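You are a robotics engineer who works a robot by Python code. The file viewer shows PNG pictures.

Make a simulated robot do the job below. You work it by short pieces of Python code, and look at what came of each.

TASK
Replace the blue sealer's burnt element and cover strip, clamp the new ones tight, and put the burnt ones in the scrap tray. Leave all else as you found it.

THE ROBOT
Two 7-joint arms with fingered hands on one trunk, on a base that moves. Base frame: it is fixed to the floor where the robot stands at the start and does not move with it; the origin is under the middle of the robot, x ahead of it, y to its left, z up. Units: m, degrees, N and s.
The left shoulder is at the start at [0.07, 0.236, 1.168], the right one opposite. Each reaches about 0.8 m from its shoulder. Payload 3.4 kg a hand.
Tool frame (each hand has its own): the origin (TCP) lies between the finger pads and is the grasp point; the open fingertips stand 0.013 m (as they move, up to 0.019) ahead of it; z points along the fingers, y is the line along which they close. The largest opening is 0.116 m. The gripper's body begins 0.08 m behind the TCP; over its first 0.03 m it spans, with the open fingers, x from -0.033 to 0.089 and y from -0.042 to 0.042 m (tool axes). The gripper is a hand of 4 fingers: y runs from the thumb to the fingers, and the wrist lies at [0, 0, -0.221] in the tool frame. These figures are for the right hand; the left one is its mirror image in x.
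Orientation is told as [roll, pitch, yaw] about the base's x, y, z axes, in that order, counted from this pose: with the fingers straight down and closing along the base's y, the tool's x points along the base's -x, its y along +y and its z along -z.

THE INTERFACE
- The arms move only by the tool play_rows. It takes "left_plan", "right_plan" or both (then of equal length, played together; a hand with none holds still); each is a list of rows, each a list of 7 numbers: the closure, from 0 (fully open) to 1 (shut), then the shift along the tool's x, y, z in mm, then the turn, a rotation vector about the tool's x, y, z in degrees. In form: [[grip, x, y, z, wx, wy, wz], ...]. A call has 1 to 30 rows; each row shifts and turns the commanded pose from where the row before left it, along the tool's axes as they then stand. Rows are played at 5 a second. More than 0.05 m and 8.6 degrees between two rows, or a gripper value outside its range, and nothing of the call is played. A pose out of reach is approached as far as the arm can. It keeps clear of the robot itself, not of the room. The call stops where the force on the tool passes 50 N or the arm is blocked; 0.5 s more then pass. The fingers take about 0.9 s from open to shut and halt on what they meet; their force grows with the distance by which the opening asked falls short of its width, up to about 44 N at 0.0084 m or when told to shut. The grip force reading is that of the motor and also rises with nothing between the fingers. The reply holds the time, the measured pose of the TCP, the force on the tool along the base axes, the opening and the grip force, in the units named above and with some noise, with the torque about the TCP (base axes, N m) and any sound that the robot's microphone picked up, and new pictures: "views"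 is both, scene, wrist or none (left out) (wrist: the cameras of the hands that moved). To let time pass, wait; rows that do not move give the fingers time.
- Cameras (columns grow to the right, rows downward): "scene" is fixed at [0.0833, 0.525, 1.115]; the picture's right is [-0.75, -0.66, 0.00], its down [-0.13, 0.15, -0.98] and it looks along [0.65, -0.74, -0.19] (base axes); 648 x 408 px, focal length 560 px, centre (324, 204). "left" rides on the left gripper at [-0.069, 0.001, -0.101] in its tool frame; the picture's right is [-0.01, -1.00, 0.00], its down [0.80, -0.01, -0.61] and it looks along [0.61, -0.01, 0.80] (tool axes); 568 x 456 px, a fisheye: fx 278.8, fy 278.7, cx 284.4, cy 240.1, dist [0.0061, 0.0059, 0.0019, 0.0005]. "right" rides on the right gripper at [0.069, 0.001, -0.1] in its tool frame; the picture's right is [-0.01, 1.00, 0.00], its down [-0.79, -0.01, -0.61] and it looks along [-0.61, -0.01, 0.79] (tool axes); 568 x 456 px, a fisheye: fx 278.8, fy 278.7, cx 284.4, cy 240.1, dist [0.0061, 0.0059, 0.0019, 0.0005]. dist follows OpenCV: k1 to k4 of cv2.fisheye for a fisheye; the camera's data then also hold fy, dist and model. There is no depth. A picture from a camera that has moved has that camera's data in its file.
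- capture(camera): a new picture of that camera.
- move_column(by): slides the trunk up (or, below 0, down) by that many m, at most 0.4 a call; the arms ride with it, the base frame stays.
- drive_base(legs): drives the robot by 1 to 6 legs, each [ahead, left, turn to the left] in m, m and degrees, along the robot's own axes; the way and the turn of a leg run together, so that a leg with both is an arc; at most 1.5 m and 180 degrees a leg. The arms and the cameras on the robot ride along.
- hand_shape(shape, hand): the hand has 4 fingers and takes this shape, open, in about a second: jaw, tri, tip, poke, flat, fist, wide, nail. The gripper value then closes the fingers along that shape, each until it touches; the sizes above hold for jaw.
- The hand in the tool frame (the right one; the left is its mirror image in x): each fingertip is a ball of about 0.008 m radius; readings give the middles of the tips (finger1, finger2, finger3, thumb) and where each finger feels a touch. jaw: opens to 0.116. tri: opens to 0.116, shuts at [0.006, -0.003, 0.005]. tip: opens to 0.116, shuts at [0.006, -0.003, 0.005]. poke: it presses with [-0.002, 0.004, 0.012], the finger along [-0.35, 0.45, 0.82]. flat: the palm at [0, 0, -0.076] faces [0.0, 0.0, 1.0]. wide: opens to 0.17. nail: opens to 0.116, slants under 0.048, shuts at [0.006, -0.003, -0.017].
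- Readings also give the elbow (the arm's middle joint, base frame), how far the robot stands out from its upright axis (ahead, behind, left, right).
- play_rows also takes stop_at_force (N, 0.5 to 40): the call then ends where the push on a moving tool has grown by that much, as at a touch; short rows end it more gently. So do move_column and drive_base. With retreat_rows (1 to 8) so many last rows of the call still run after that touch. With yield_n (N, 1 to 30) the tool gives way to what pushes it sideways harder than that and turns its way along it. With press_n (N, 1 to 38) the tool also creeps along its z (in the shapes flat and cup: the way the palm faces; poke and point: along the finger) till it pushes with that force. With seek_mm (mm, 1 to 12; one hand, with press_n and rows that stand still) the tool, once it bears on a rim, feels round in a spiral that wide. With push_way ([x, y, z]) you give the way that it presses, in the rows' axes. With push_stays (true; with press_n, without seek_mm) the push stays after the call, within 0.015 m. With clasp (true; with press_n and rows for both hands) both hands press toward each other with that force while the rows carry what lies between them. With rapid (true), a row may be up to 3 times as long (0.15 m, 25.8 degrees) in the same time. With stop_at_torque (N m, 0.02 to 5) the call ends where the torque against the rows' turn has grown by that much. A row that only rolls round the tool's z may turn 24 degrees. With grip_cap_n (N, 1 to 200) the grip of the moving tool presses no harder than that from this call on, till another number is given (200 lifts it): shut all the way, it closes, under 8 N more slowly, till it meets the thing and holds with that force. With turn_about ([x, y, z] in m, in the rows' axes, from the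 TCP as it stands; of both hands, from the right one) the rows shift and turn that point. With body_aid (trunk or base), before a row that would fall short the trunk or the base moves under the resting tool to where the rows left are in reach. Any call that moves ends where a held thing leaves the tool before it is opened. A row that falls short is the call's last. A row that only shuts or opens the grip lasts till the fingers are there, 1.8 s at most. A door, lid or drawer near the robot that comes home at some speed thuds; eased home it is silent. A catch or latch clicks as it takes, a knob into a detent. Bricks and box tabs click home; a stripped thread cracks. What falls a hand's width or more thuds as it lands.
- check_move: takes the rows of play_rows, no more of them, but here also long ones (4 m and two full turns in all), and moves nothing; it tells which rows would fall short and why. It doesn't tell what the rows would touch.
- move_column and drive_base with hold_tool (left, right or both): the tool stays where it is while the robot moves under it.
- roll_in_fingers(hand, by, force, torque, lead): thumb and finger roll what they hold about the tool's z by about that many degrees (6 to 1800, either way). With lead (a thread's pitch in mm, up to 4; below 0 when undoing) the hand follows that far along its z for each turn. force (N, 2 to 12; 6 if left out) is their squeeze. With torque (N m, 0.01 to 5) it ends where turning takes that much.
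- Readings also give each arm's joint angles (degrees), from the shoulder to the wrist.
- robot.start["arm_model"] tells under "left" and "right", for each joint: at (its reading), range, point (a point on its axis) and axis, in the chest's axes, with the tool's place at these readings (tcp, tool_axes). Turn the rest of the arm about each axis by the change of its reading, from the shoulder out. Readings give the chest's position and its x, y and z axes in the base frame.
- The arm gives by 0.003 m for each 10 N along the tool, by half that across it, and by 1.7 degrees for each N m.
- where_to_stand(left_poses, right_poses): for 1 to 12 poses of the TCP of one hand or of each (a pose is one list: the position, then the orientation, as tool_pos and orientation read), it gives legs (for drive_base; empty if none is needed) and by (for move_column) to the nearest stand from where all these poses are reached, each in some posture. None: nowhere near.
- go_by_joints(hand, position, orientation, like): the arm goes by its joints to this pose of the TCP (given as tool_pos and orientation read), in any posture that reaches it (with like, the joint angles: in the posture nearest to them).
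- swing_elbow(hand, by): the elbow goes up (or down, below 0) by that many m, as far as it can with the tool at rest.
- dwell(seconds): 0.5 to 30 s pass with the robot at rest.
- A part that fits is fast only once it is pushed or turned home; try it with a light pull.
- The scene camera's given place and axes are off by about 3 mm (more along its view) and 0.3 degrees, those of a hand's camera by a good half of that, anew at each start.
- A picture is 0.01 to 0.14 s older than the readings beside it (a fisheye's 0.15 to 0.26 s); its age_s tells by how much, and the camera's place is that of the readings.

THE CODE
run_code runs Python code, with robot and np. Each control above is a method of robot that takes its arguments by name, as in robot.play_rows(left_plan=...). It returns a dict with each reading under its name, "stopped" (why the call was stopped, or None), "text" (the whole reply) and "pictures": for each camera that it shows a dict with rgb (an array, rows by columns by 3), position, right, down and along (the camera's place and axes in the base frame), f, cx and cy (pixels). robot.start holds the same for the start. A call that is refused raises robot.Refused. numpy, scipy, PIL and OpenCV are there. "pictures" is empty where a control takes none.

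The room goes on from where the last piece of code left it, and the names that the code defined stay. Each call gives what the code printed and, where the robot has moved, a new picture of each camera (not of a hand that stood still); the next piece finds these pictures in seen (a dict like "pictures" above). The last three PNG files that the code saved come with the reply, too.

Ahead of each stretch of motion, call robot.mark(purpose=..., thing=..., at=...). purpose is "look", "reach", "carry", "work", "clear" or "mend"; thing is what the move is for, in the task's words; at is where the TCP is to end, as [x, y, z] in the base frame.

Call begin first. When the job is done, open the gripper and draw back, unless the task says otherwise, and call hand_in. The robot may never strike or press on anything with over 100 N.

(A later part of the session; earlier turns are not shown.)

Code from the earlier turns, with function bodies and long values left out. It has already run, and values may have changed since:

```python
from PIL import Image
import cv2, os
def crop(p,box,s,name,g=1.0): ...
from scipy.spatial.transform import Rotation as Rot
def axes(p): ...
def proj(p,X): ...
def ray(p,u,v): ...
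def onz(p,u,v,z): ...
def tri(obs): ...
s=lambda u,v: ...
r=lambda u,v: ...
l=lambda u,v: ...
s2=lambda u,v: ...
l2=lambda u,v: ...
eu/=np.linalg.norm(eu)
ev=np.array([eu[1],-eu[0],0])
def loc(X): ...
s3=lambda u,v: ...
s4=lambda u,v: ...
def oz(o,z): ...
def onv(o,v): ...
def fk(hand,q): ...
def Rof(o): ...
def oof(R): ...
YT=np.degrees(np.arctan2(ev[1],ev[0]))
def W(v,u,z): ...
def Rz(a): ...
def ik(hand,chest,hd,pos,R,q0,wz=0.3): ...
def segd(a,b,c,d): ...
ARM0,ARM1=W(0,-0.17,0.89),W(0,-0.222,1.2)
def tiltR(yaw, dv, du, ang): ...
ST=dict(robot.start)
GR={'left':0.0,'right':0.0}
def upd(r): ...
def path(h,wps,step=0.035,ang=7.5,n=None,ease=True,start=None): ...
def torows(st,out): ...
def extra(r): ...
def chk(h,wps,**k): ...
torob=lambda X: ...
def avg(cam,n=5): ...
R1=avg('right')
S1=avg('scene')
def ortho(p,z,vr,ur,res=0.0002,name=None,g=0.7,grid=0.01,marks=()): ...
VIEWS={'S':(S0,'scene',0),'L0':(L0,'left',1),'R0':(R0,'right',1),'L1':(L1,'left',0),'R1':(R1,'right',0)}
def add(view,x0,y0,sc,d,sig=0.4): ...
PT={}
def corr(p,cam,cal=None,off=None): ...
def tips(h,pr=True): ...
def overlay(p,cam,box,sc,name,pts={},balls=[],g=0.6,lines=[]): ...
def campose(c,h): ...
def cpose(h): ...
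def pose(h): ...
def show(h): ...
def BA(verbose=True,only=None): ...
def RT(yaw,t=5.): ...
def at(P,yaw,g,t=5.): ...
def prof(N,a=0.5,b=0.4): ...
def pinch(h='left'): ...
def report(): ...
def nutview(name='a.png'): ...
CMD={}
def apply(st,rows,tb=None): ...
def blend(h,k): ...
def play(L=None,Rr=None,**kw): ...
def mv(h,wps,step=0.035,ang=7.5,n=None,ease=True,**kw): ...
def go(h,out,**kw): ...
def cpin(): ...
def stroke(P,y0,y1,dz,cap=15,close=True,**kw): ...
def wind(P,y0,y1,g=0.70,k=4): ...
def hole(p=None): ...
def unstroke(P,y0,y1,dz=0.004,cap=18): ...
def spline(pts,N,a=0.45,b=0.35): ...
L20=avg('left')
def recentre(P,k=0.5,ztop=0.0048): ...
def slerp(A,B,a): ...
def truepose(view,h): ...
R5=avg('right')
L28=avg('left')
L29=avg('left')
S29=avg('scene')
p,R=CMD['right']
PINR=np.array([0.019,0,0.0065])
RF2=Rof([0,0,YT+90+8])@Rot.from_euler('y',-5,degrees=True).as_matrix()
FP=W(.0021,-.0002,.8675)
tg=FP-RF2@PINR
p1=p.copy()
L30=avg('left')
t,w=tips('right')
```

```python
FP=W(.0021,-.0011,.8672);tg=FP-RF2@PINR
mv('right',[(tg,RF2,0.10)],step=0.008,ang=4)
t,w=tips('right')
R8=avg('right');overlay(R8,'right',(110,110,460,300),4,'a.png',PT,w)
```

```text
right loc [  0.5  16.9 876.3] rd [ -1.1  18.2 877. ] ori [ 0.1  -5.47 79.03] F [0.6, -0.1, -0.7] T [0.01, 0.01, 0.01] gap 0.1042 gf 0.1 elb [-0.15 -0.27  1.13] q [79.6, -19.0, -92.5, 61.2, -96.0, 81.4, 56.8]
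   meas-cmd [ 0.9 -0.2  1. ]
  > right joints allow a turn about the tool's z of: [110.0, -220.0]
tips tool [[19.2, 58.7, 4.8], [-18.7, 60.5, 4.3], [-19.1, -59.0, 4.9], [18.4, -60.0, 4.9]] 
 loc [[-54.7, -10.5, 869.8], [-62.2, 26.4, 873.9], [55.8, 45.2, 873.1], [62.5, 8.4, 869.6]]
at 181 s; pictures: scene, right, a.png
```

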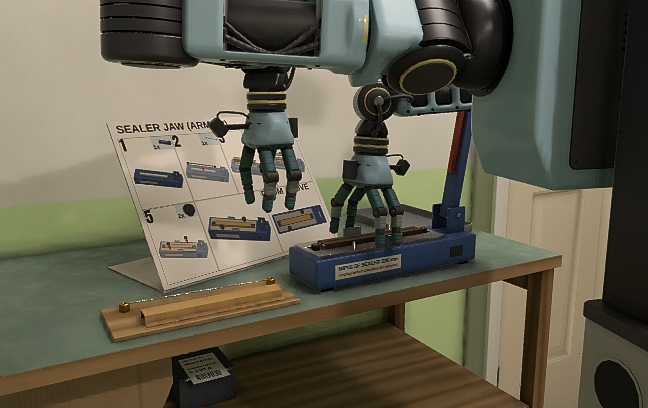

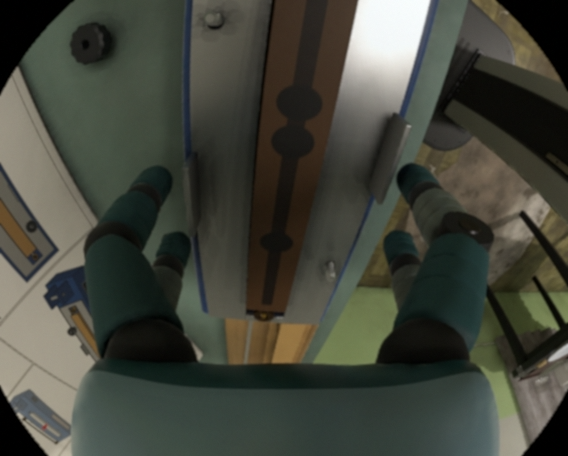

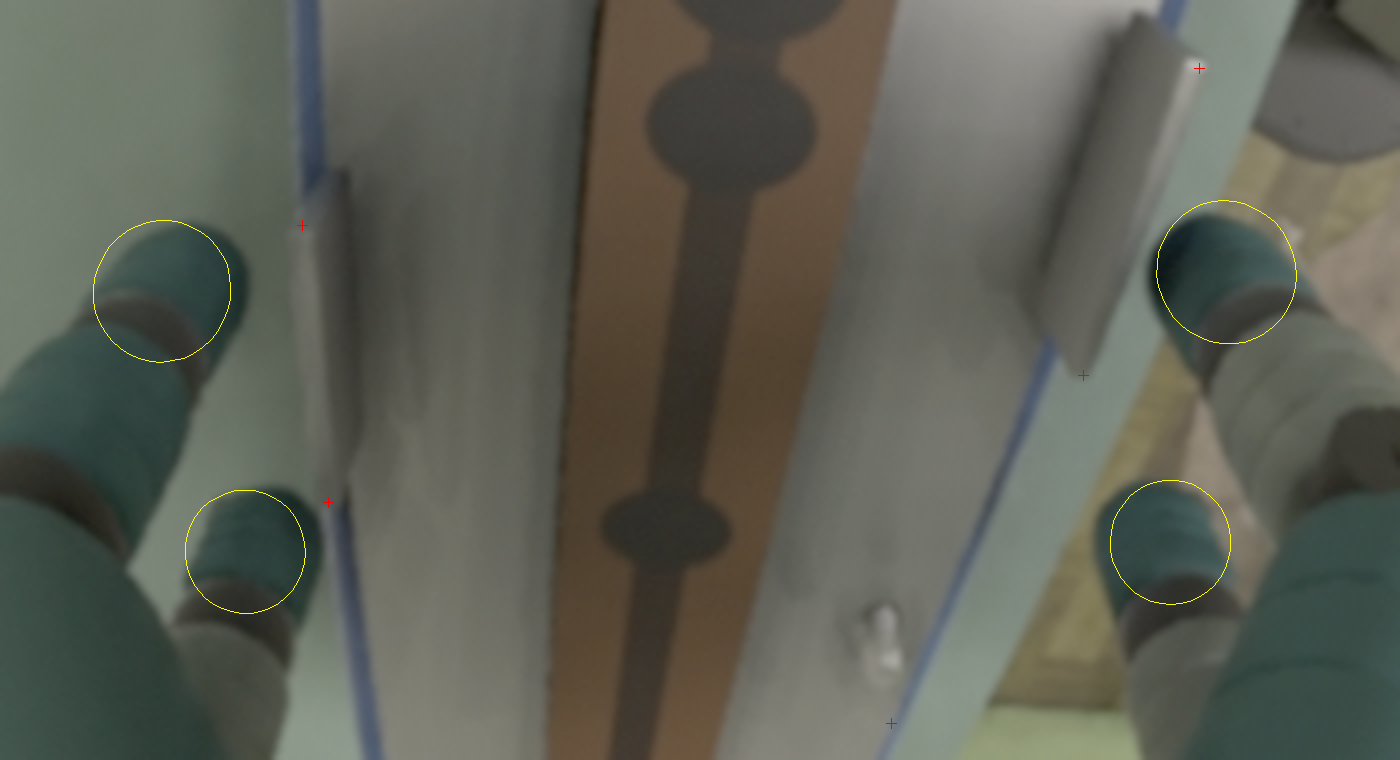

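```python
p,R=CMD['right'];p=p-0.0010*ev+[0,0,-.0015]+0.0003*eu
go('right',[(p,R,.2),(p,R,.39),(p,R,.39),(p,R,.39)],grip_cap_n=20)
t,w=tips('right');print(ST.get('right_mean force'))
R9=avg('right');overlay(R9,'right',(110,110,460,300),4,'a.png',PT,w)
L31=avg('left');overlay(L31,'left',(204,210,364,380),7,'b.png',PT,w)
```

```text
right loc [ -1.3  18.3 873.8] rd [ -0.   16.9 874.8] ori [ 0.19 -5.52 78.91] F [1.3, -0.3, 0.6] T [0.03, 0.01, -0.04] gap 0.0726 gf 3.5 elb [-0.15 -0.27  1.12] q [79.4, -18.8, -92.7, 61.5, -96.1, 81.2, 57.0]
   meas-cmd [-0.   0.9 -0.3]
  > right_touch: [[0.0188, 0.0439, 0.0044], -, -, [0.0177, -0.0429, 0.0041]]
  > right joints allow a turn about the tool's z of: [110.0, -220.0]
tips tool [[18.9, 50.2, 4.3], [-18.3, 38.9, 4.6], [-19.2, -39.3, 5.4], [19.5, -48.5, 3.5]] 
 loc [[-48.1, -7.5, 867.8], [-42.5, 30.8, 871.1], [34.6, 43.6, 870.1], [49.6, 6.7, 868.3]]
[2.85, -0.62, 0.41]
at 183 s; pictures: scene, right, a.png, b.png
```

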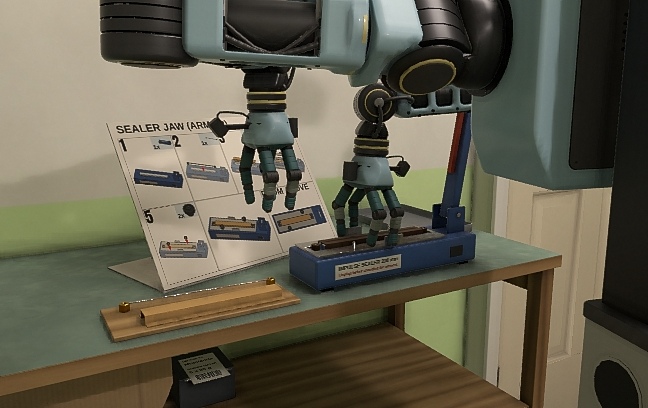

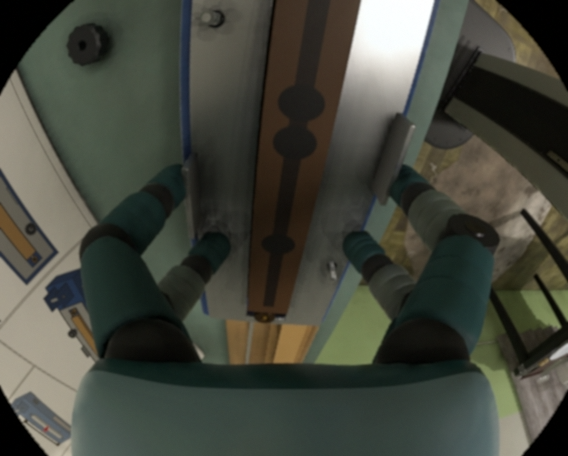

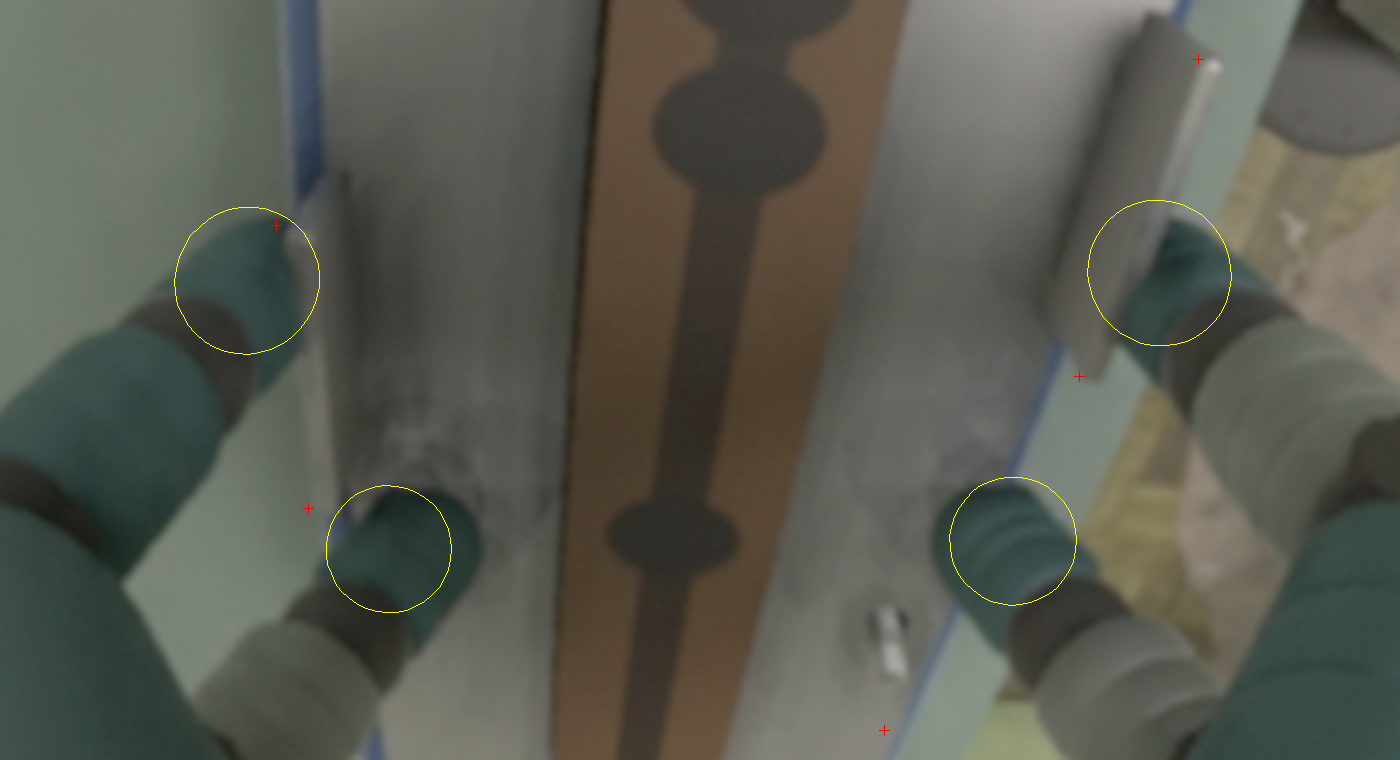

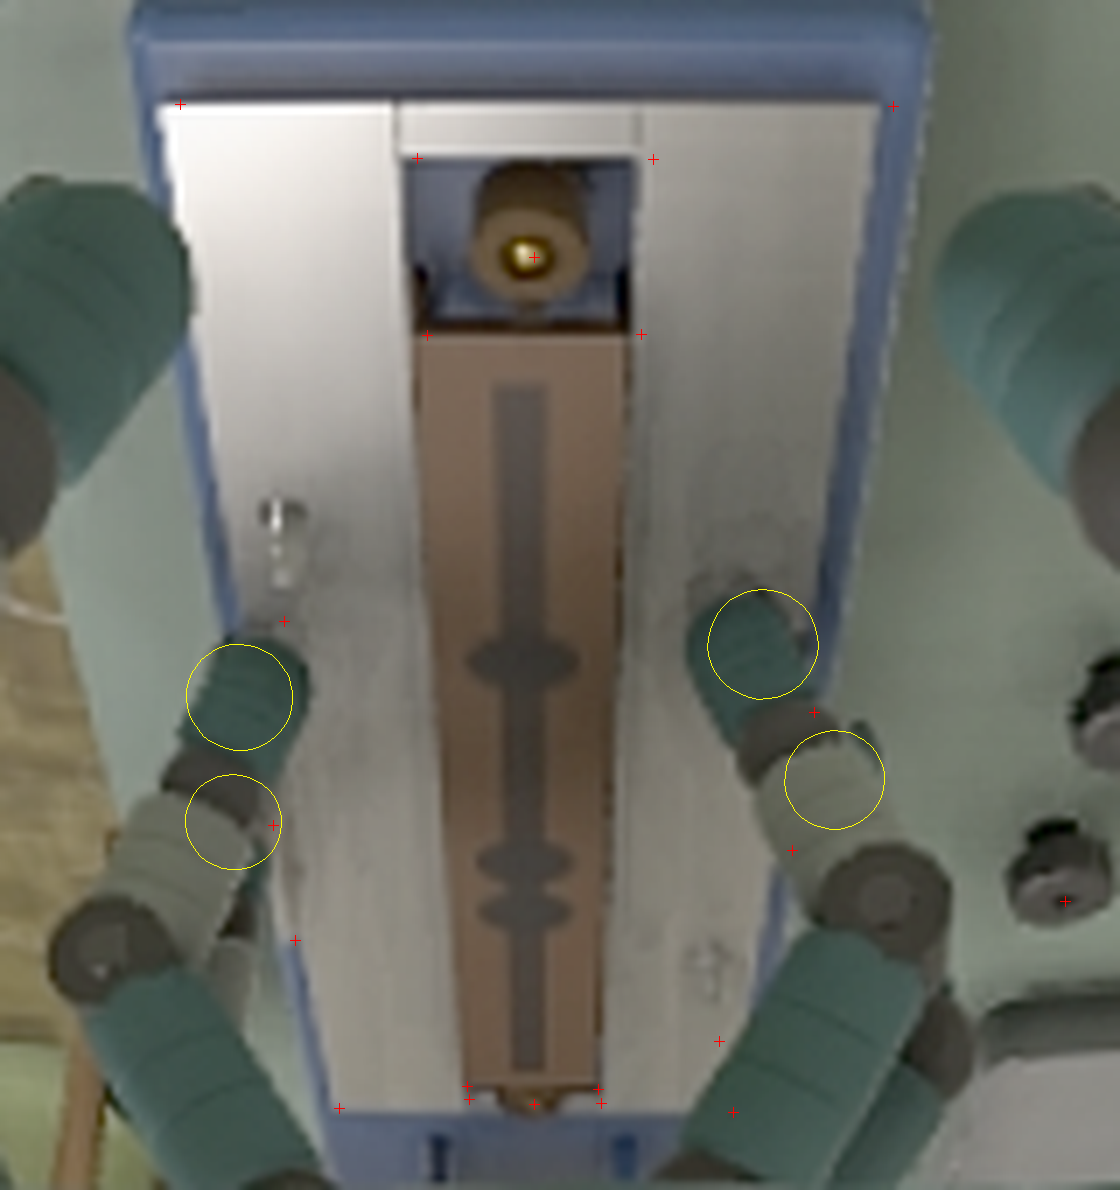

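```python
p,R=CMD['right'];p=p+0.0005*ev
robot.mark(purpose='carry',thing="the clamp frame, off its studs",at=(p+[0,0,.03]).tolist())
go('right',[(p,R,.45)]*2+[(p+[0,0,z],R,.45) for z in [.002,.006,.011,.016,.021,.026]],stop_at_force=7)
t,w=tips('right');R10=avg('right');L32=avg('left');S32=avg('scene')
crop(S32,(285,190,465,280),7,'a.png',0.7)
overlay(L32,'left',(204,210,364,380),7,'b.png',PT,w)
```

```text
right loc [ -0.5  17.6 899.7] rd [ -1.5  18.9 900.1] ori [ 0.16 -5.54 78.92] F [0.7, -0.4, -3.9] T [0.02, 0.01, -0.01] gap 0.0677 gf 19.3 elb [-0.15 -0.27  1.14] q [81.9, -18.5, -90.5, 62.8, -94.6, 83.5, 57.6]
   meas-cmd [ 0.3  0.  -0.3]
  > right_touch: [[0.0193, 0.0447, 0.0037], -, -, [0.0181, -0.0416, 0.0048]]
  > right joints allow a turn about the tool's z of: [110.0, -230.0]
tips tool [[18.9, 50.2, 4.3], [-19.0, 31.8, 3.9], [-19.4, -31.9, 4.5], [18.9, -47.5, 3.8]] 
 loc [[-47.3, -8.2, 893.7], [-34.8, 31.9, 897.7], [28.1, 42.0, 897.0], [49.3, 6.6, 894.0]]
at 185 s; pictures: scene, right, a.png, b.png
```

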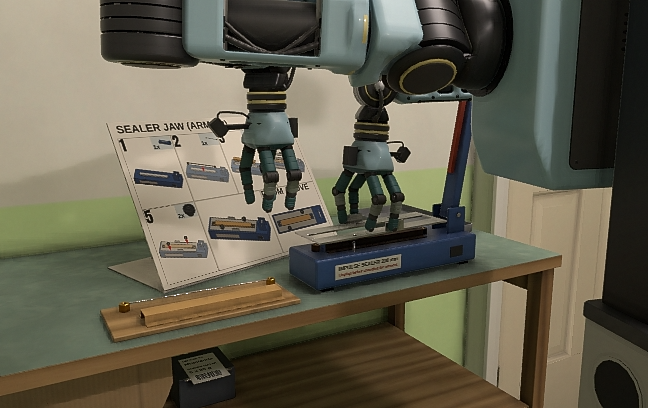

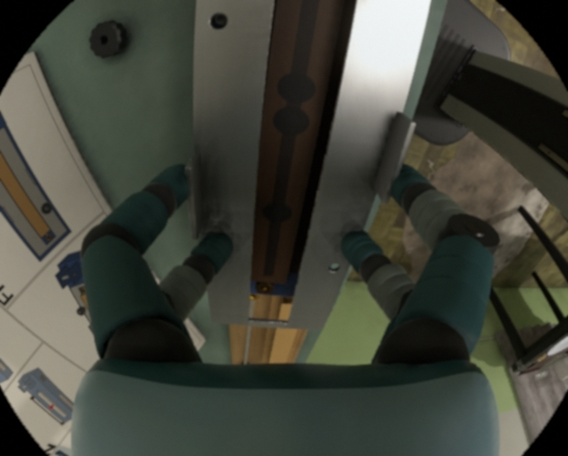

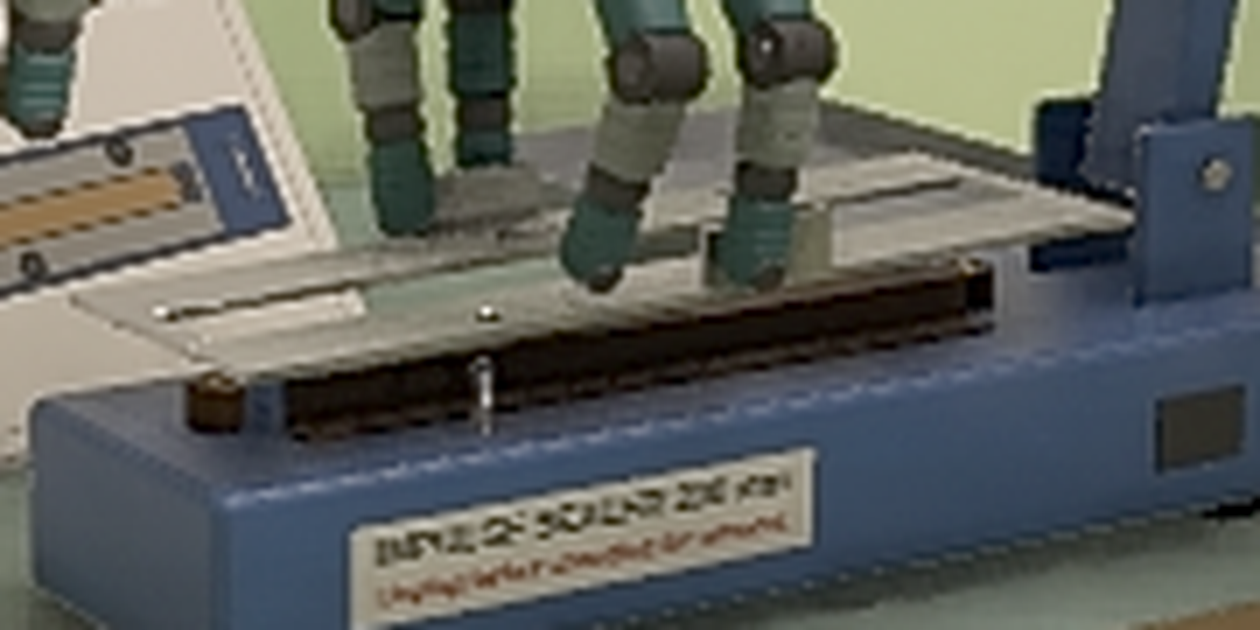

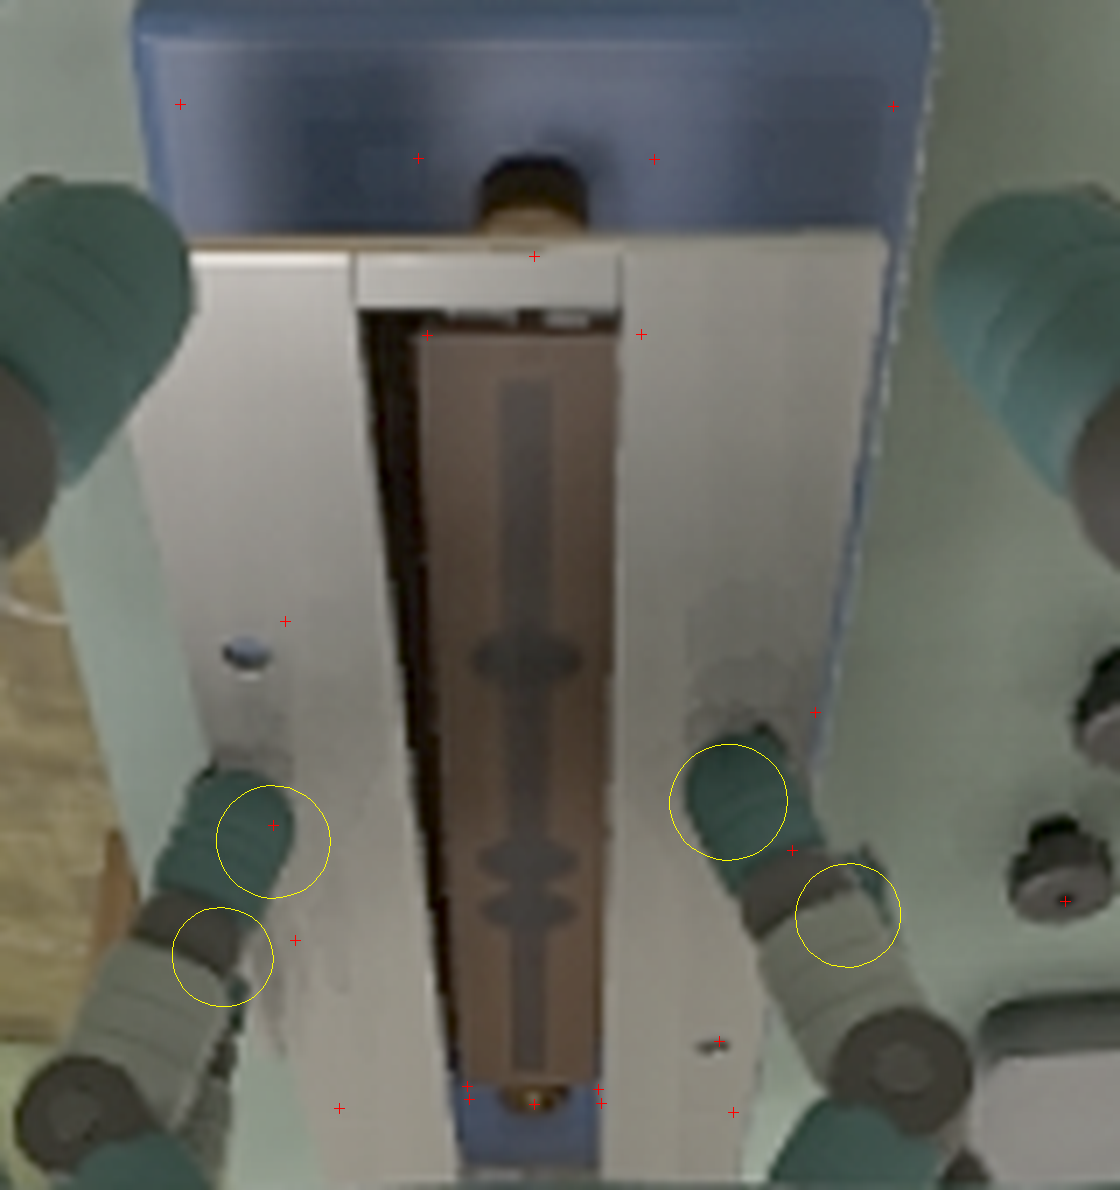

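```python
FRAME_UP=(CMD['right'][0].copy(),CMD['right'][1].copy())
p,R=CMD['right'];tg=W(-.165,-.125,.93)
robot.mark(purpose='carry',thing="the clamp frame, held aside",at=tg.tolist())
ps,f=spline([p,p+[0,0,.02]-0.02*ev,W(-.15,.02,.93),W(-.165,-.03,.93),tg],12,0.35,0.3)
print([(1000*loc(x)).round(0).tolist() for x in ps])
out=[(x,R,.45) for x in ps];print(robot.check_move(right_plan=torows(CMD['right'],out))['text'])
go('right',out)
R11=avg('right');L33=avg('left');VIEWS['L33']=(L33,'left',0)
overlay(L33,'left',(204,210,364,380),7,'b.png',PT)
```

```text
[[-8.0, 18.0, 905.0], [-31.0, 17.0, 912.0], [-55.0, 15.0, 917.0], [-79.0, 10.0, 921.0], [-102.0, 3.0, 924.0], [-123.0, -8.0, 927.0], [-141.0, -25.0, 928.0], [-154.0, -46.0, 929.0], [-161.0, -69.0, 930.0], [-164.0, -93.0, 930.0], [-165.0, -118.0, 930.0], [-165.0, -125.0, 930.0]]
every row is in reach
right fingertips at the last pose, as now bent (base frame): [[0.389, -0.311, 0.924], [0.414, -0.277, 0.928], [0.476, -0.289, 0.928], [0.484, -0.33, 0.924]]
right loc [-164.4 -124.9  931.7] rd [-164.4 -125.1  931.4] ori [ 0.2  -5.64 78.98] F [-0.9, 0.9, -4.1] T [0.05, 0.01, 0.02] gap 0.0691 gf 12.9 elb [-0.18 -0.45  1.14] q [84.3, 20.4, -89.4, 128.2, -94.4, 86.6, 83.9]
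   meas-cmd [0.6 0.1 1.7]
  > right_touch: [[0.0192, 0.0458, 0.0021], -, -, [0.0182, -0.041, 0.004]]
  > right joints allow a turn about the tool's z of: [90.0, -250.0]
at 188 s; pictures: scene, right, b.png
```

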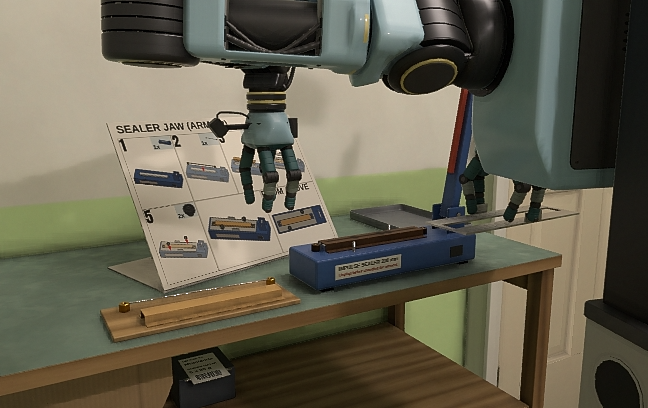

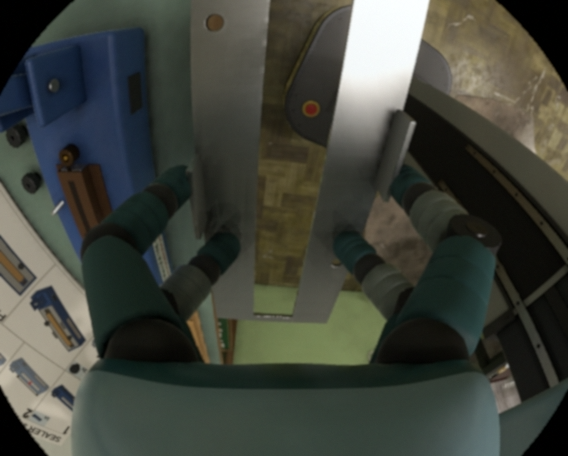

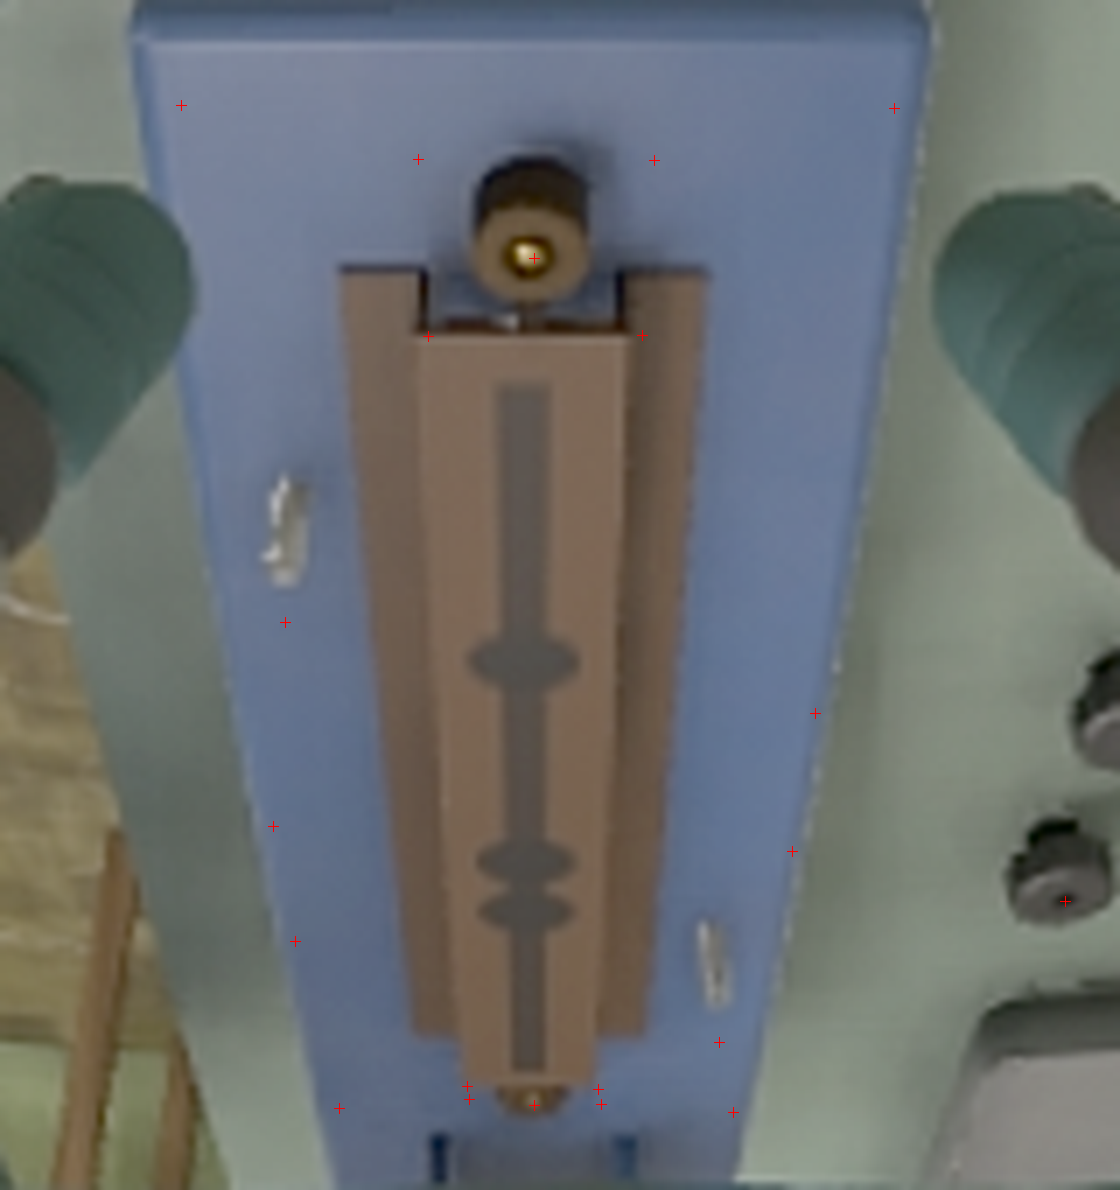

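```python
a=ortho(corr(R1,'right'),0.820,(0.08,0.42),(-0.42,-0.14),0.0005,'a.png',grid=0.02)
b=ortho(corr(L20,'left'),0.820,(0.08,0.42),(-0.42,-0.14),0.0005,'b.png',grid=0.02)
c=ortho(corr(S1,'scene'),0.820,(0.08,0.42),(-0.42,-0.14),0.0005,'c.png',grid=0.02)
Image.fromarray(np.hstack([np.array(Image.open(n)) for n in ['a.png','b.png','c.png']])).save('a.png')
os.remove('b.png');os.remove('c.png')
```

```text
at 188 s; pictures: a.png
```

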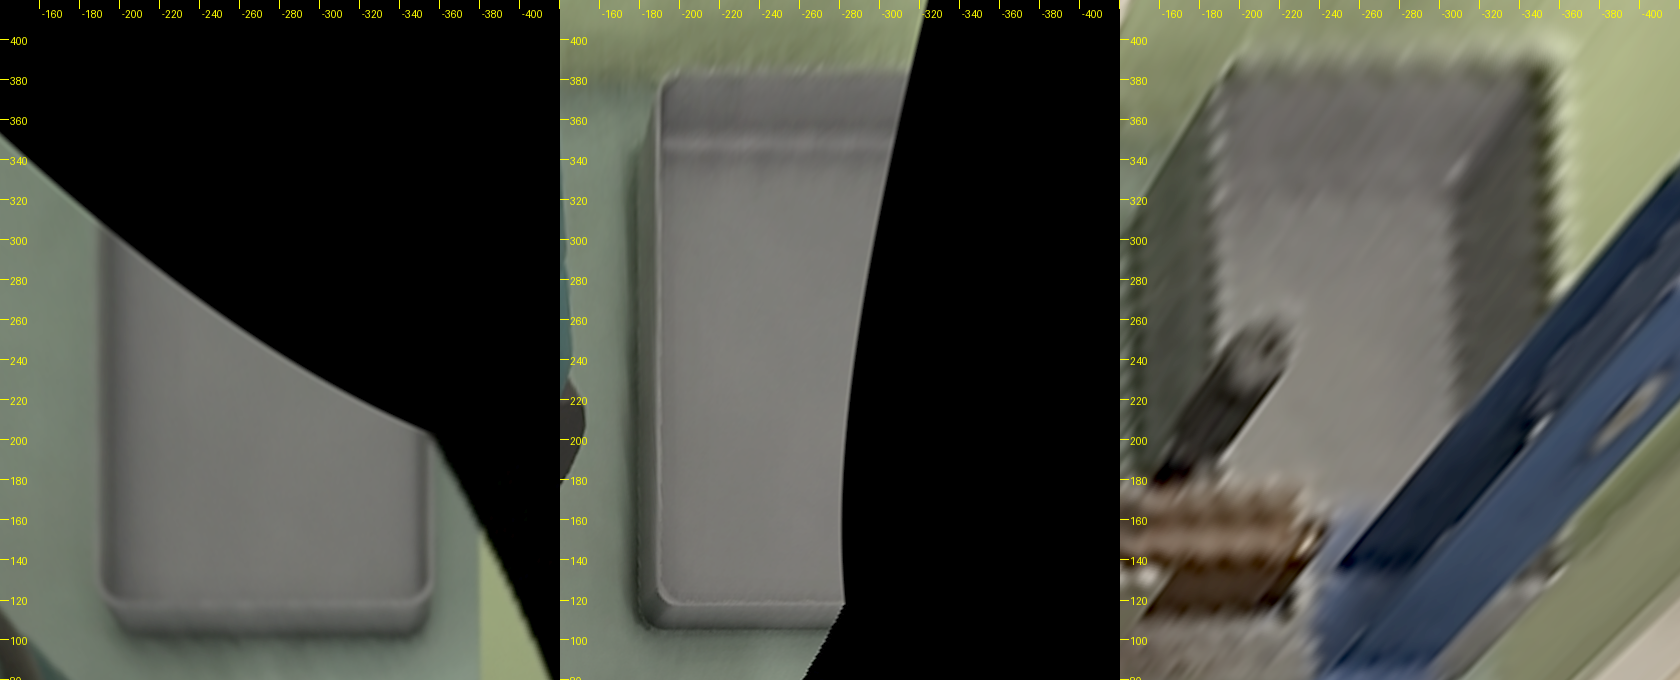

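```python
def lean(yawrel,roll,pitch=0):
    # roll>0: wrist toward +u when yawrel=180 ; pitch>0: wrist toward the camera's side
    return Rof([0,0,YT+yawrel])@Rot.from_euler('x',-roll,degrees=True).as_matrix()@Rot.from_euler('y',pitch,degrees=True).as_matrix()
for nm_,P_,R_ in [('cov',W(.168,-.280,.829),lean(175,30,2)),('el',W(.20,-.225,.825),lean(176,25,5))]:
    wr=P_-0.221*R_[:,2];print(nm_,loc(wr))
    p,R=CMD['left'];rv=Rot.from_matrix(R.T@R_).as_rotvec()
    print(robot.check_move(left_plan=[[.6]+list(1000*R.T@(P_-p))+list(np.degrees(rv))])['text'])
```

```text
cov [ 0.1699 -0.1693  1.0203]
every row is in reach
left fingertips at the last pose, as now bent (base frame): [[0.673, -0.581, 0.841], [0.708, -0.597, 0.841], [0.732, -0.544, 0.807], [0.698, -0.529, 0.806]]
el [ 0.1873 -0.1308  1.0245]
every row is in reach
left fingertips at the last pose, as now bent (base frame): [[0.721, -0.542, 0.833], [0.757, -0.556, 0.835], [0.781, -0.5, 0.807], [0.747, -0.487, 0.804]]
at 188 s; pictures: scene
```

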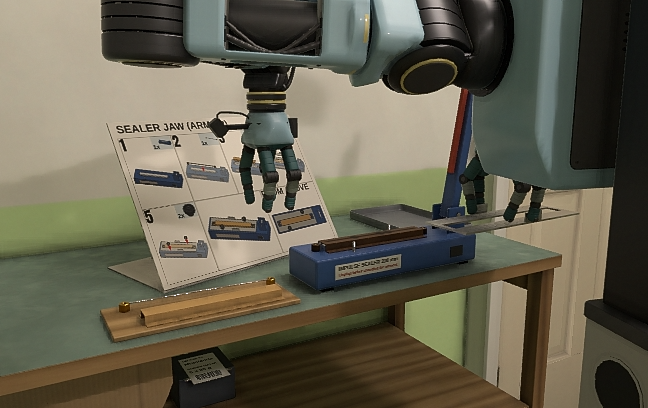

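```python
GC=W(-.0002,.062,.8726)
robot.mark(purpose='reach',thing="the burnt cover strip",at=GC.tolist())
r_=upd(robot.hand_shape(shape='jaw',hand='left'));GR['left']=0.0;print(r_['left_finger_gap'])
p,R=CMD['left'];RL=Rof([0,0,YT+90.15])
ps,f=spline([p,W(0,.10,.95),W(0,.062,.93),GC+[0,0,.018]],7)
go('left',[(x,RL,0.68*min(1,a/.7)) for x,a in zip(ps,f)])
L34=avg('left');VIEWS['L34']=(L34,'left',0);t,w=tips('left')
overlay(L34,'left',(184,20,384,340),4,'a.png',PT,w)
```

```text
0.1157
left loc [ -0.6  64.1 888.8] rd [ -0.8  62.4 889.6] ori [ 0.05  0.22 70.68] F [-0.2, -1.2, 0.3] T [-0.01, 0.0, -0.01] gap 0.0348 gf 0.1 elb [-0.12  0.34  1.1 ] q [51.8, 66.8, -60.7, 128.3, -105.2, 93.4, 72.6]
   meas-cmd [-0.4  2.1 -1.8]
  > right_touch: [[0.0188, 0.0454, 0.0037], -, -, [0.0186, -0.0412, 0.0044]]
  > left joints allow a turn about the tool's z of: [240.0, -100.0]
tips tool [[-18.6, 24.7, 3.8], [19.1, 25.9, 5.1], [19.1, -25.6, 4.7], [-17.9, -24.9, 4.9]] 
 loc [[-25.4, 82.5, 885.0], [-26.3, 44.8, 883.8], [25.2, 45.2, 884.2], [24.2, 82.2, 883.9]]
at 191 s; pictures: scene, left, a.png
```

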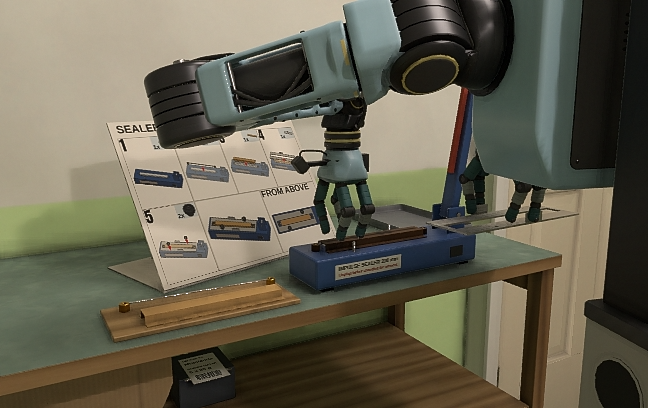

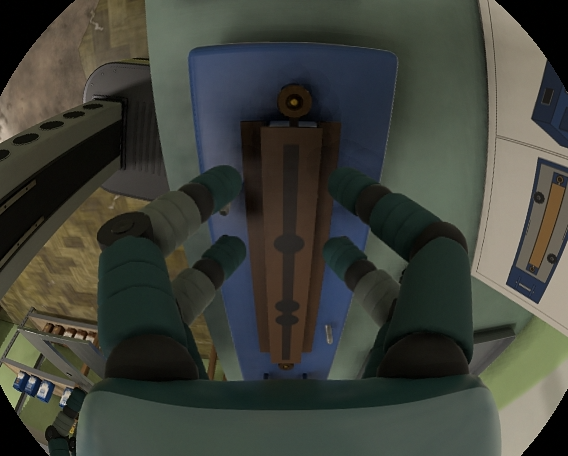

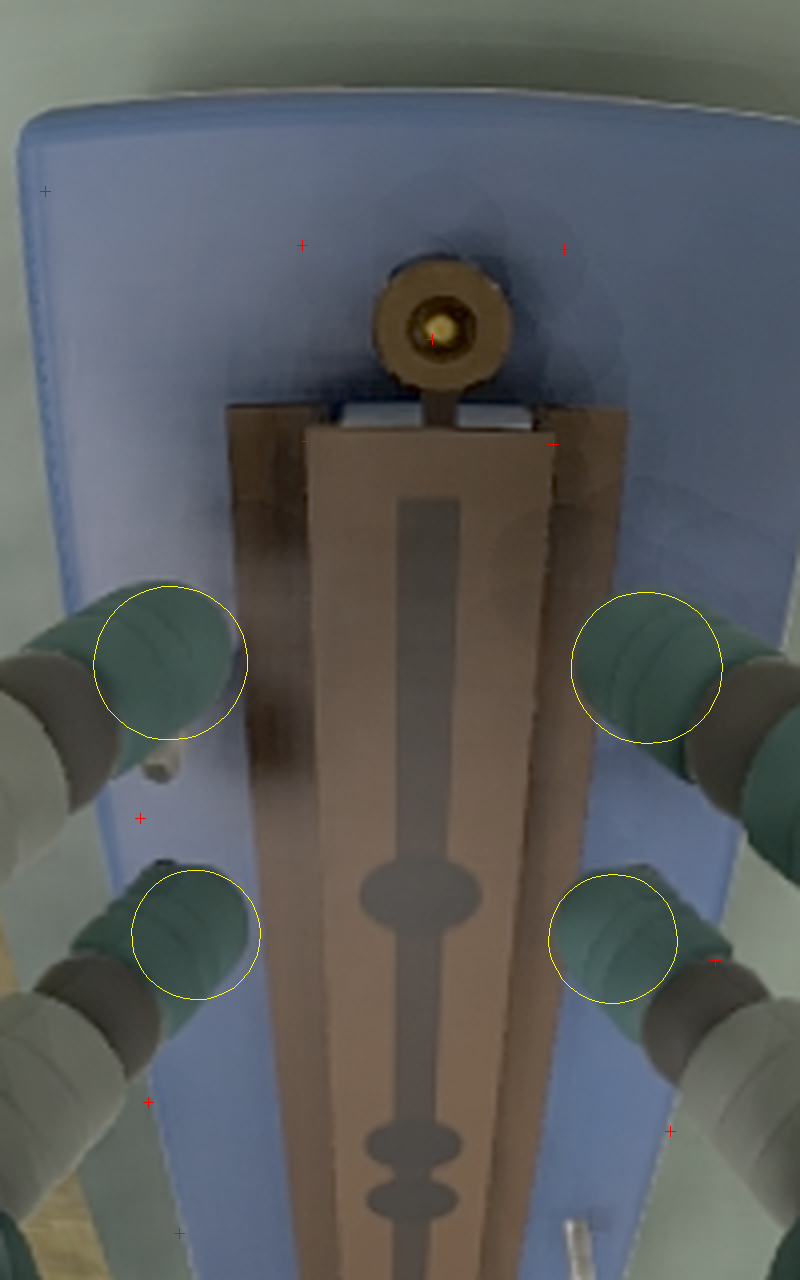

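```python
p,R=CMD['left'];p=p+0.0026*ev;z0=p[2]
go('left',[(p+[0,0,-z],R,.68) for z in [.004,.009,.013,.0155,.0175,.0195,.0215]],stop_at_force=2.5)
t,w=tips('left')
```

```text
left loc [  0.9  64.1 870.6] rd [  1.2  63.2 870.5] ori [ 0.08  0.32 70.54] F [-0.4, -0.8, 0.6] T [0.0, -0.07, 0.0] gap 0.0367 gf 0.1 elb [-0.12  0.34  1.1 ] q [49.9, 66.3, -62.1, 126.7, -107.8, 91.2, 71.6]
   meas-cmd [-1.4  1.6  1.9]
STOPPED stopped in row 7 (left hand): the force on the tool changed by as much as was asked; the commanded pose now lies on the row's line, as far along as the tool got
  > right_touch: [[0.0194, 0.0458, 0.0044], -, -, [0.0187, -0.0421, 0.0048]]
  > left joints allow a turn about the tool's z of: [240.0, -100.0]
  > stopped in row 7 (left hand): the force on the tool changed by as much as was asked; the commanded pose now lies on the row's line, as far along as the tool got
tips tool [[-18.6, 26.5, 5.4], [18.9, 27.6, 4.8], [19.3, -27.5, 5.0], [-17.9, -26.1, 4.8]] 
 loc [[-25.7, 82.6, 865.1], [-26.6, 45.1, 865.9], [28.5, 45.0, 865.6], [26.9, 82.2, 865.6]]
at 193 s; pictures: scene, left
```

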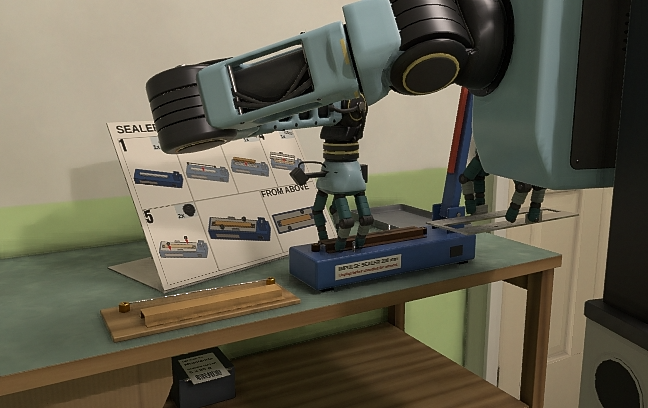

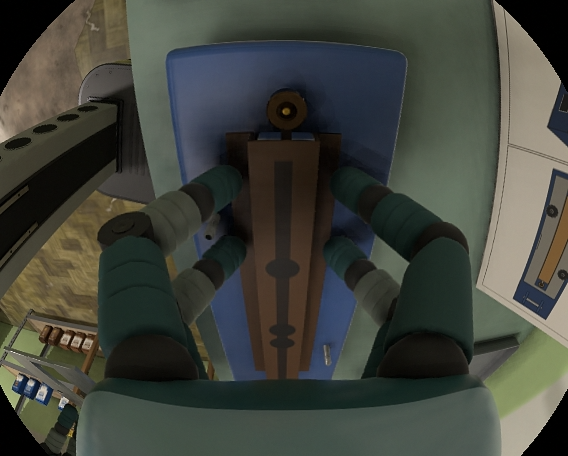

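```python
p,R=CMD['left'];p=p+[0,0,.0008]-0.0004*ev
go('left',[(p,R,.74),(p,R,1.0)],grip_cap_n=8);t,w=tips('left')
robot.mark(purpose='carry',thing="the burnt cover strip",at=(p+[0,0,.03]).tolist())
go('left',[(p+[0,0,z],R,1.0) for z in [.003,.009,.017,.025,.03]],stop_at_force=5);t,w=tips('left')
S35=avg('scene');crop(S35,(285,190,465,280),7,'a.png',0.7)
```

```text
left loc [  2.2  64.6 870.8] rd [  1.4  64.4 870.6] ori [ 0.01  0.16 70.55] F [0.5, -0.3, -0.4] T [0.04, 0.0, -0.01] gap 0.0308 gf 7.6 elb [-0.12  0.34  1.09] q [50.0, 66.4, -62.0, 126.8, -107.8, 91.2, 71.6]
   meas-cmd [ 1.6  0.5 -0.6]
  > left_touch: [[-0.0183, 0.0252, 0.0137], [0.0176, 0.0235, 0.0128], [0.0193, -0.025, 0.0127], [-0.0172, -0.0226, 0.0135]]
  > right_touch: [[0.0183, 0.045, 0.004], -, -, [0.0175, -0.0412, 0.0043]]
  > left joints allow a turn about the tool's z of: [240.0, -100.0]
tips tool [[-18.5, 23.0, 4.6], [18.5, 22.8, 4.6], [19.2, -21.6, 3.8], [-17.7, -21.7, 3.8]] 
 loc [[-20.9, 83.0, 866.1], [-20.5, 46.0, 866.2], [23.9, 45.5, 867.0], [23.8, 82.4, 866.9]]
left loc [  0.5  63.4 900.6] rd [ -1.   64.3 900.8] ori [-0.02  0.3  70.63] F [-0.2, 0.7, 0.6] T [-0.01, -0.02, -0.04] gap 0.0308 gf 8.3 elb [-0.12  0.35  1.1 ] q [52.7, 67.0, -59.4, 128.6, -103.6, 94.8, 72.5]
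   meas-cmd [-0.1 -0.8 -0.7]
  > left_touch: [[-0.0176, 0.0238, 0.013], [0.0178, 0.0244, 0.0138], [0.0181, -0.024, 0.0124], [-0.0168, -0.0237, 0.0125]]
  > right_touch: [[0.019, 0.0453, 0.0045], -, -, [0.0176, -0.0416, 0.0039]]
  > left joints allow a turn about the tool's z of: [240.0, -100.0]
tips tool [[-18.5, 23.0, 4.6], [18.5, 22.8, 4.6], [19.2, -21.6, 3.8], [-17.7, -21.7, 3.8]] 
 loc [[-22.7, 81.7, 895.9], [-22.2, 44.7, 896.1], [22.2, 44.3, 896.9], [22.0, 81.2, 896.8]]
at 196 s; pictures: scene, left, a.png
```

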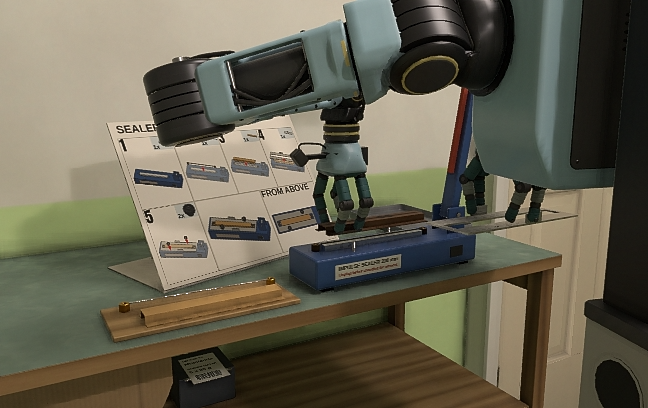

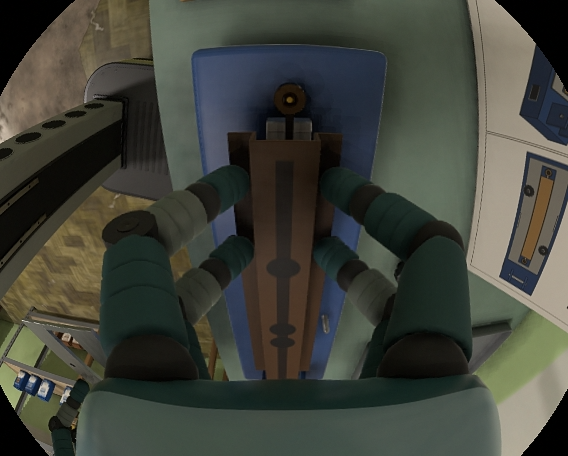

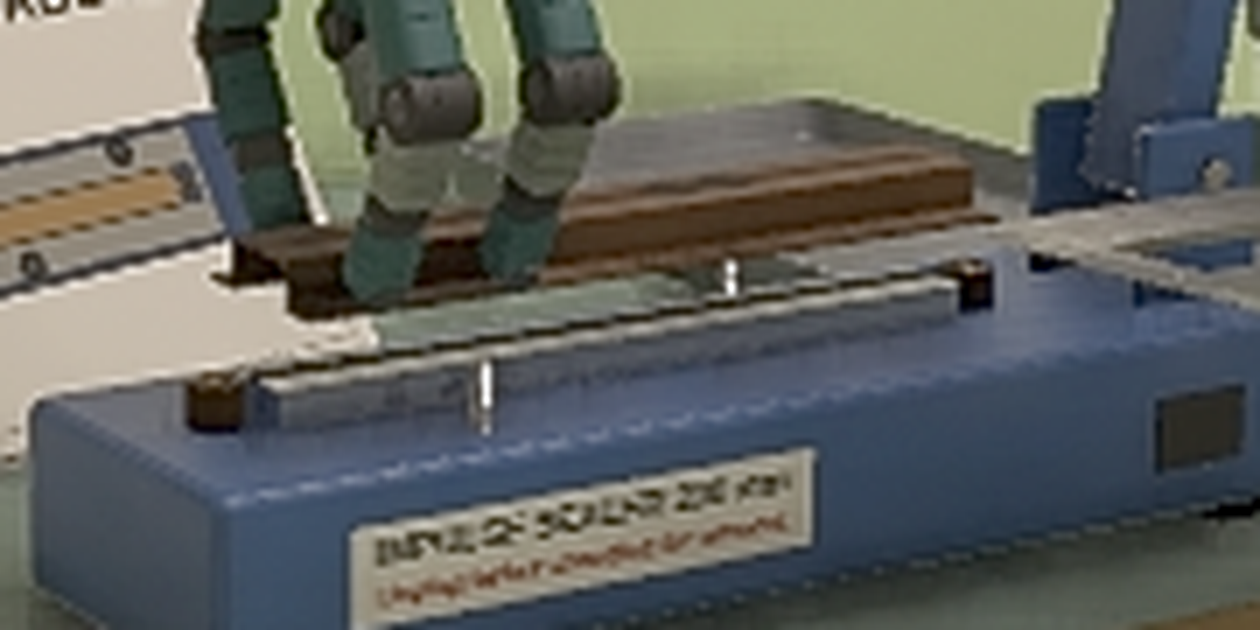

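```python
HPL=np.array([[x,y,z] for x in [-.035,.035] for y,z in [(-.035,.01),(.035,.01),(-.062,-.06),(.062,-.06),(-.045,-.12),(.045,-.12)]]+[[-.1,y,z] for y in [-.02,.02] for z in [-.09,-.13]])
c0,c1=W(.2003,-.0546,.802),W(.346,-.0074,1.065);c2=W(.0804,.3415,.802)
cn=np.cross(c2-c0,c1-c0);cn/=np.linalg.norm(cn);cn*=-np.sign(cn@ev);ce=(c2-c0)/np.linalg.norm(c2-c0)
def dcard(X):
    a=(X-c0)@ce;return np.hypot(max(0,(X-c0)@cn),max(0,-a))
SH=np.array([0.4107,-0.0118,1.172])
def clear(out,part=None):
    for p,R,g in out:
        P_=[p+R@h for h in HPL];wr=p-0.221*R[:,2]
        Q=[p+R@np.array(h) for h in part] if part else P_
        print((1000*loc(p)).round(0),'hand-arm %.3f'%min(segd(x,x,W(0,-.17,.86),W(0,-.21,1.2)) for x in P_),'part-arm %.3f'%min(segd(x,x,W(0,-.17,.86),W(0,-.21,1.2)) for x in Q),'card %.3f'%min(dcard(x) for x in P_+Q),'fore %.3f'%segd(wr,SH,ARM0,ARM1),'reach %.3f'%np.linalg.norm(wr-SH),'low %.3f'%min(x[2] for x in Q))
COV=[[x,y,.014] for x in [-.04,.165] for y in [-.024,.024]]
TC=W(.172,-.280,.829)
p,R=CMD['left'];ps,f=spline([p,W(.10,.04,.93),W(.17,-.10,.92),W(.175,-.28,.91),TC+[0,0,.018]],17)
sm=lambda a,a0,a1: (lambda x:x*x*(3-2*x))(np.clip((a-a0)/(a1-a0),0,1))
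out=[(x,lean(90.3+85*np.clip((a-.05)/.85,0,1),30*sm(a,.25,.85),1*a),1.0) for x,a in zip(ps,f)]
clear(out,COV);rows=torows(CMD['left'],out);print(np.linalg.norm(np.array(rows)[:,4:],axis=1).round(1));print(robot.check_move(left_plan=rows)['text'])
```

```text
[ 12.  61. 904.] hand-arm 0.199 part-arm 0.069 card 0.136 fore 0.267 reach 0.317 low 0.890
[ 36.  49. 910.] hand-arm 0.185 part-arm 0.062 card 0.123 fore 0.259 reach 0.342 low 0.896
[ 58.  33. 914.] hand-arm 0.169 part-arm 0.077 card 0.114 fore 0.248 reach 0.367 low 0.900
[ 77.  14. 917.] hand-arm 0.148 part-arm 0.106 card 0.107 fore 0.236 reach 0.390 low 0.902
[ 94.  -8. 918.] hand-arm 0.130 part-arm 0.138 card 0.096 fore 0.223 reach 0.414 low 0.904
[109. -31. 918.] hand-arm 0.119 part-arm 0.170 card 0.087 fore 0.213 reach 0.440 low 0.903
[121. -55. 918.] hand-arm 0.118 part-arm 0.157 card 0.080 fore 0.207 reach 0.466 low 0.902
[132. -80. 917.] hand-arm 0.118 part-arm 0.137 card 0.077 fore 0.204 reach 0.490 low 0.899
[ 142. -106.  915.] hand-arm 0.108 part-arm 0.120 card 0.073 fore 0.202 reach 0.511 low 0.895
[ 150. -132.  912.] hand-arm 0.106 part-arm 0.110 card 0.074 fore 0.200 reach 0.527 low 0.891
[ 156. -158.  908.] hand-arm 0.109 part-arm 0.109 card 0.082 fore 0.195 reach 0.538 low 0.886
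[ 162. -184.  904.] hand-arm 0.097 part-arm 0.117 card 0.093 fore 0.187 reach 0.545 low 0.880
[ 167. -211.  898.] hand-arm 0.081 part-arm 0.132 card 0.108 fore 0.175 reach 0.549 low 0.873
[ 170. -237.  889.] hand-arm 0.075 part-arm 0.141 card 0.125 fore 0.157 reach 0.553 low 0.865
[ 172. -261.  877.] hand-arm 0.077 part-arm 0.153 card 0.142 fore 0.137 reach 0.561 low 0.852
[ 172. -278.  856.] hand-arm 0.078 part-arm 0.165 card 0.154 fore 0.124 reach 0.574 low 0.832
[ 172. -280.  847.] hand-arm 0.078 part-arm 0.167 card 0.153 fore 0.122 reach 0.577 low 0.822
[0.3 4.2 6.3 6.3 6.3 6.6 7.1 7.5 7.8 7.9 7.7 7.3 6.8 6.4 4.9 0.1 0. ]
every row is in reach
left fingertips at the last pose, as now bent (base frame): [[0.68, -0.576, 0.854], [0.715, -0.592, 0.855], [0.731, -0.556, 0.832], [0.697, -0.541, 0.832]]
at 196 s; pictures: scene
```

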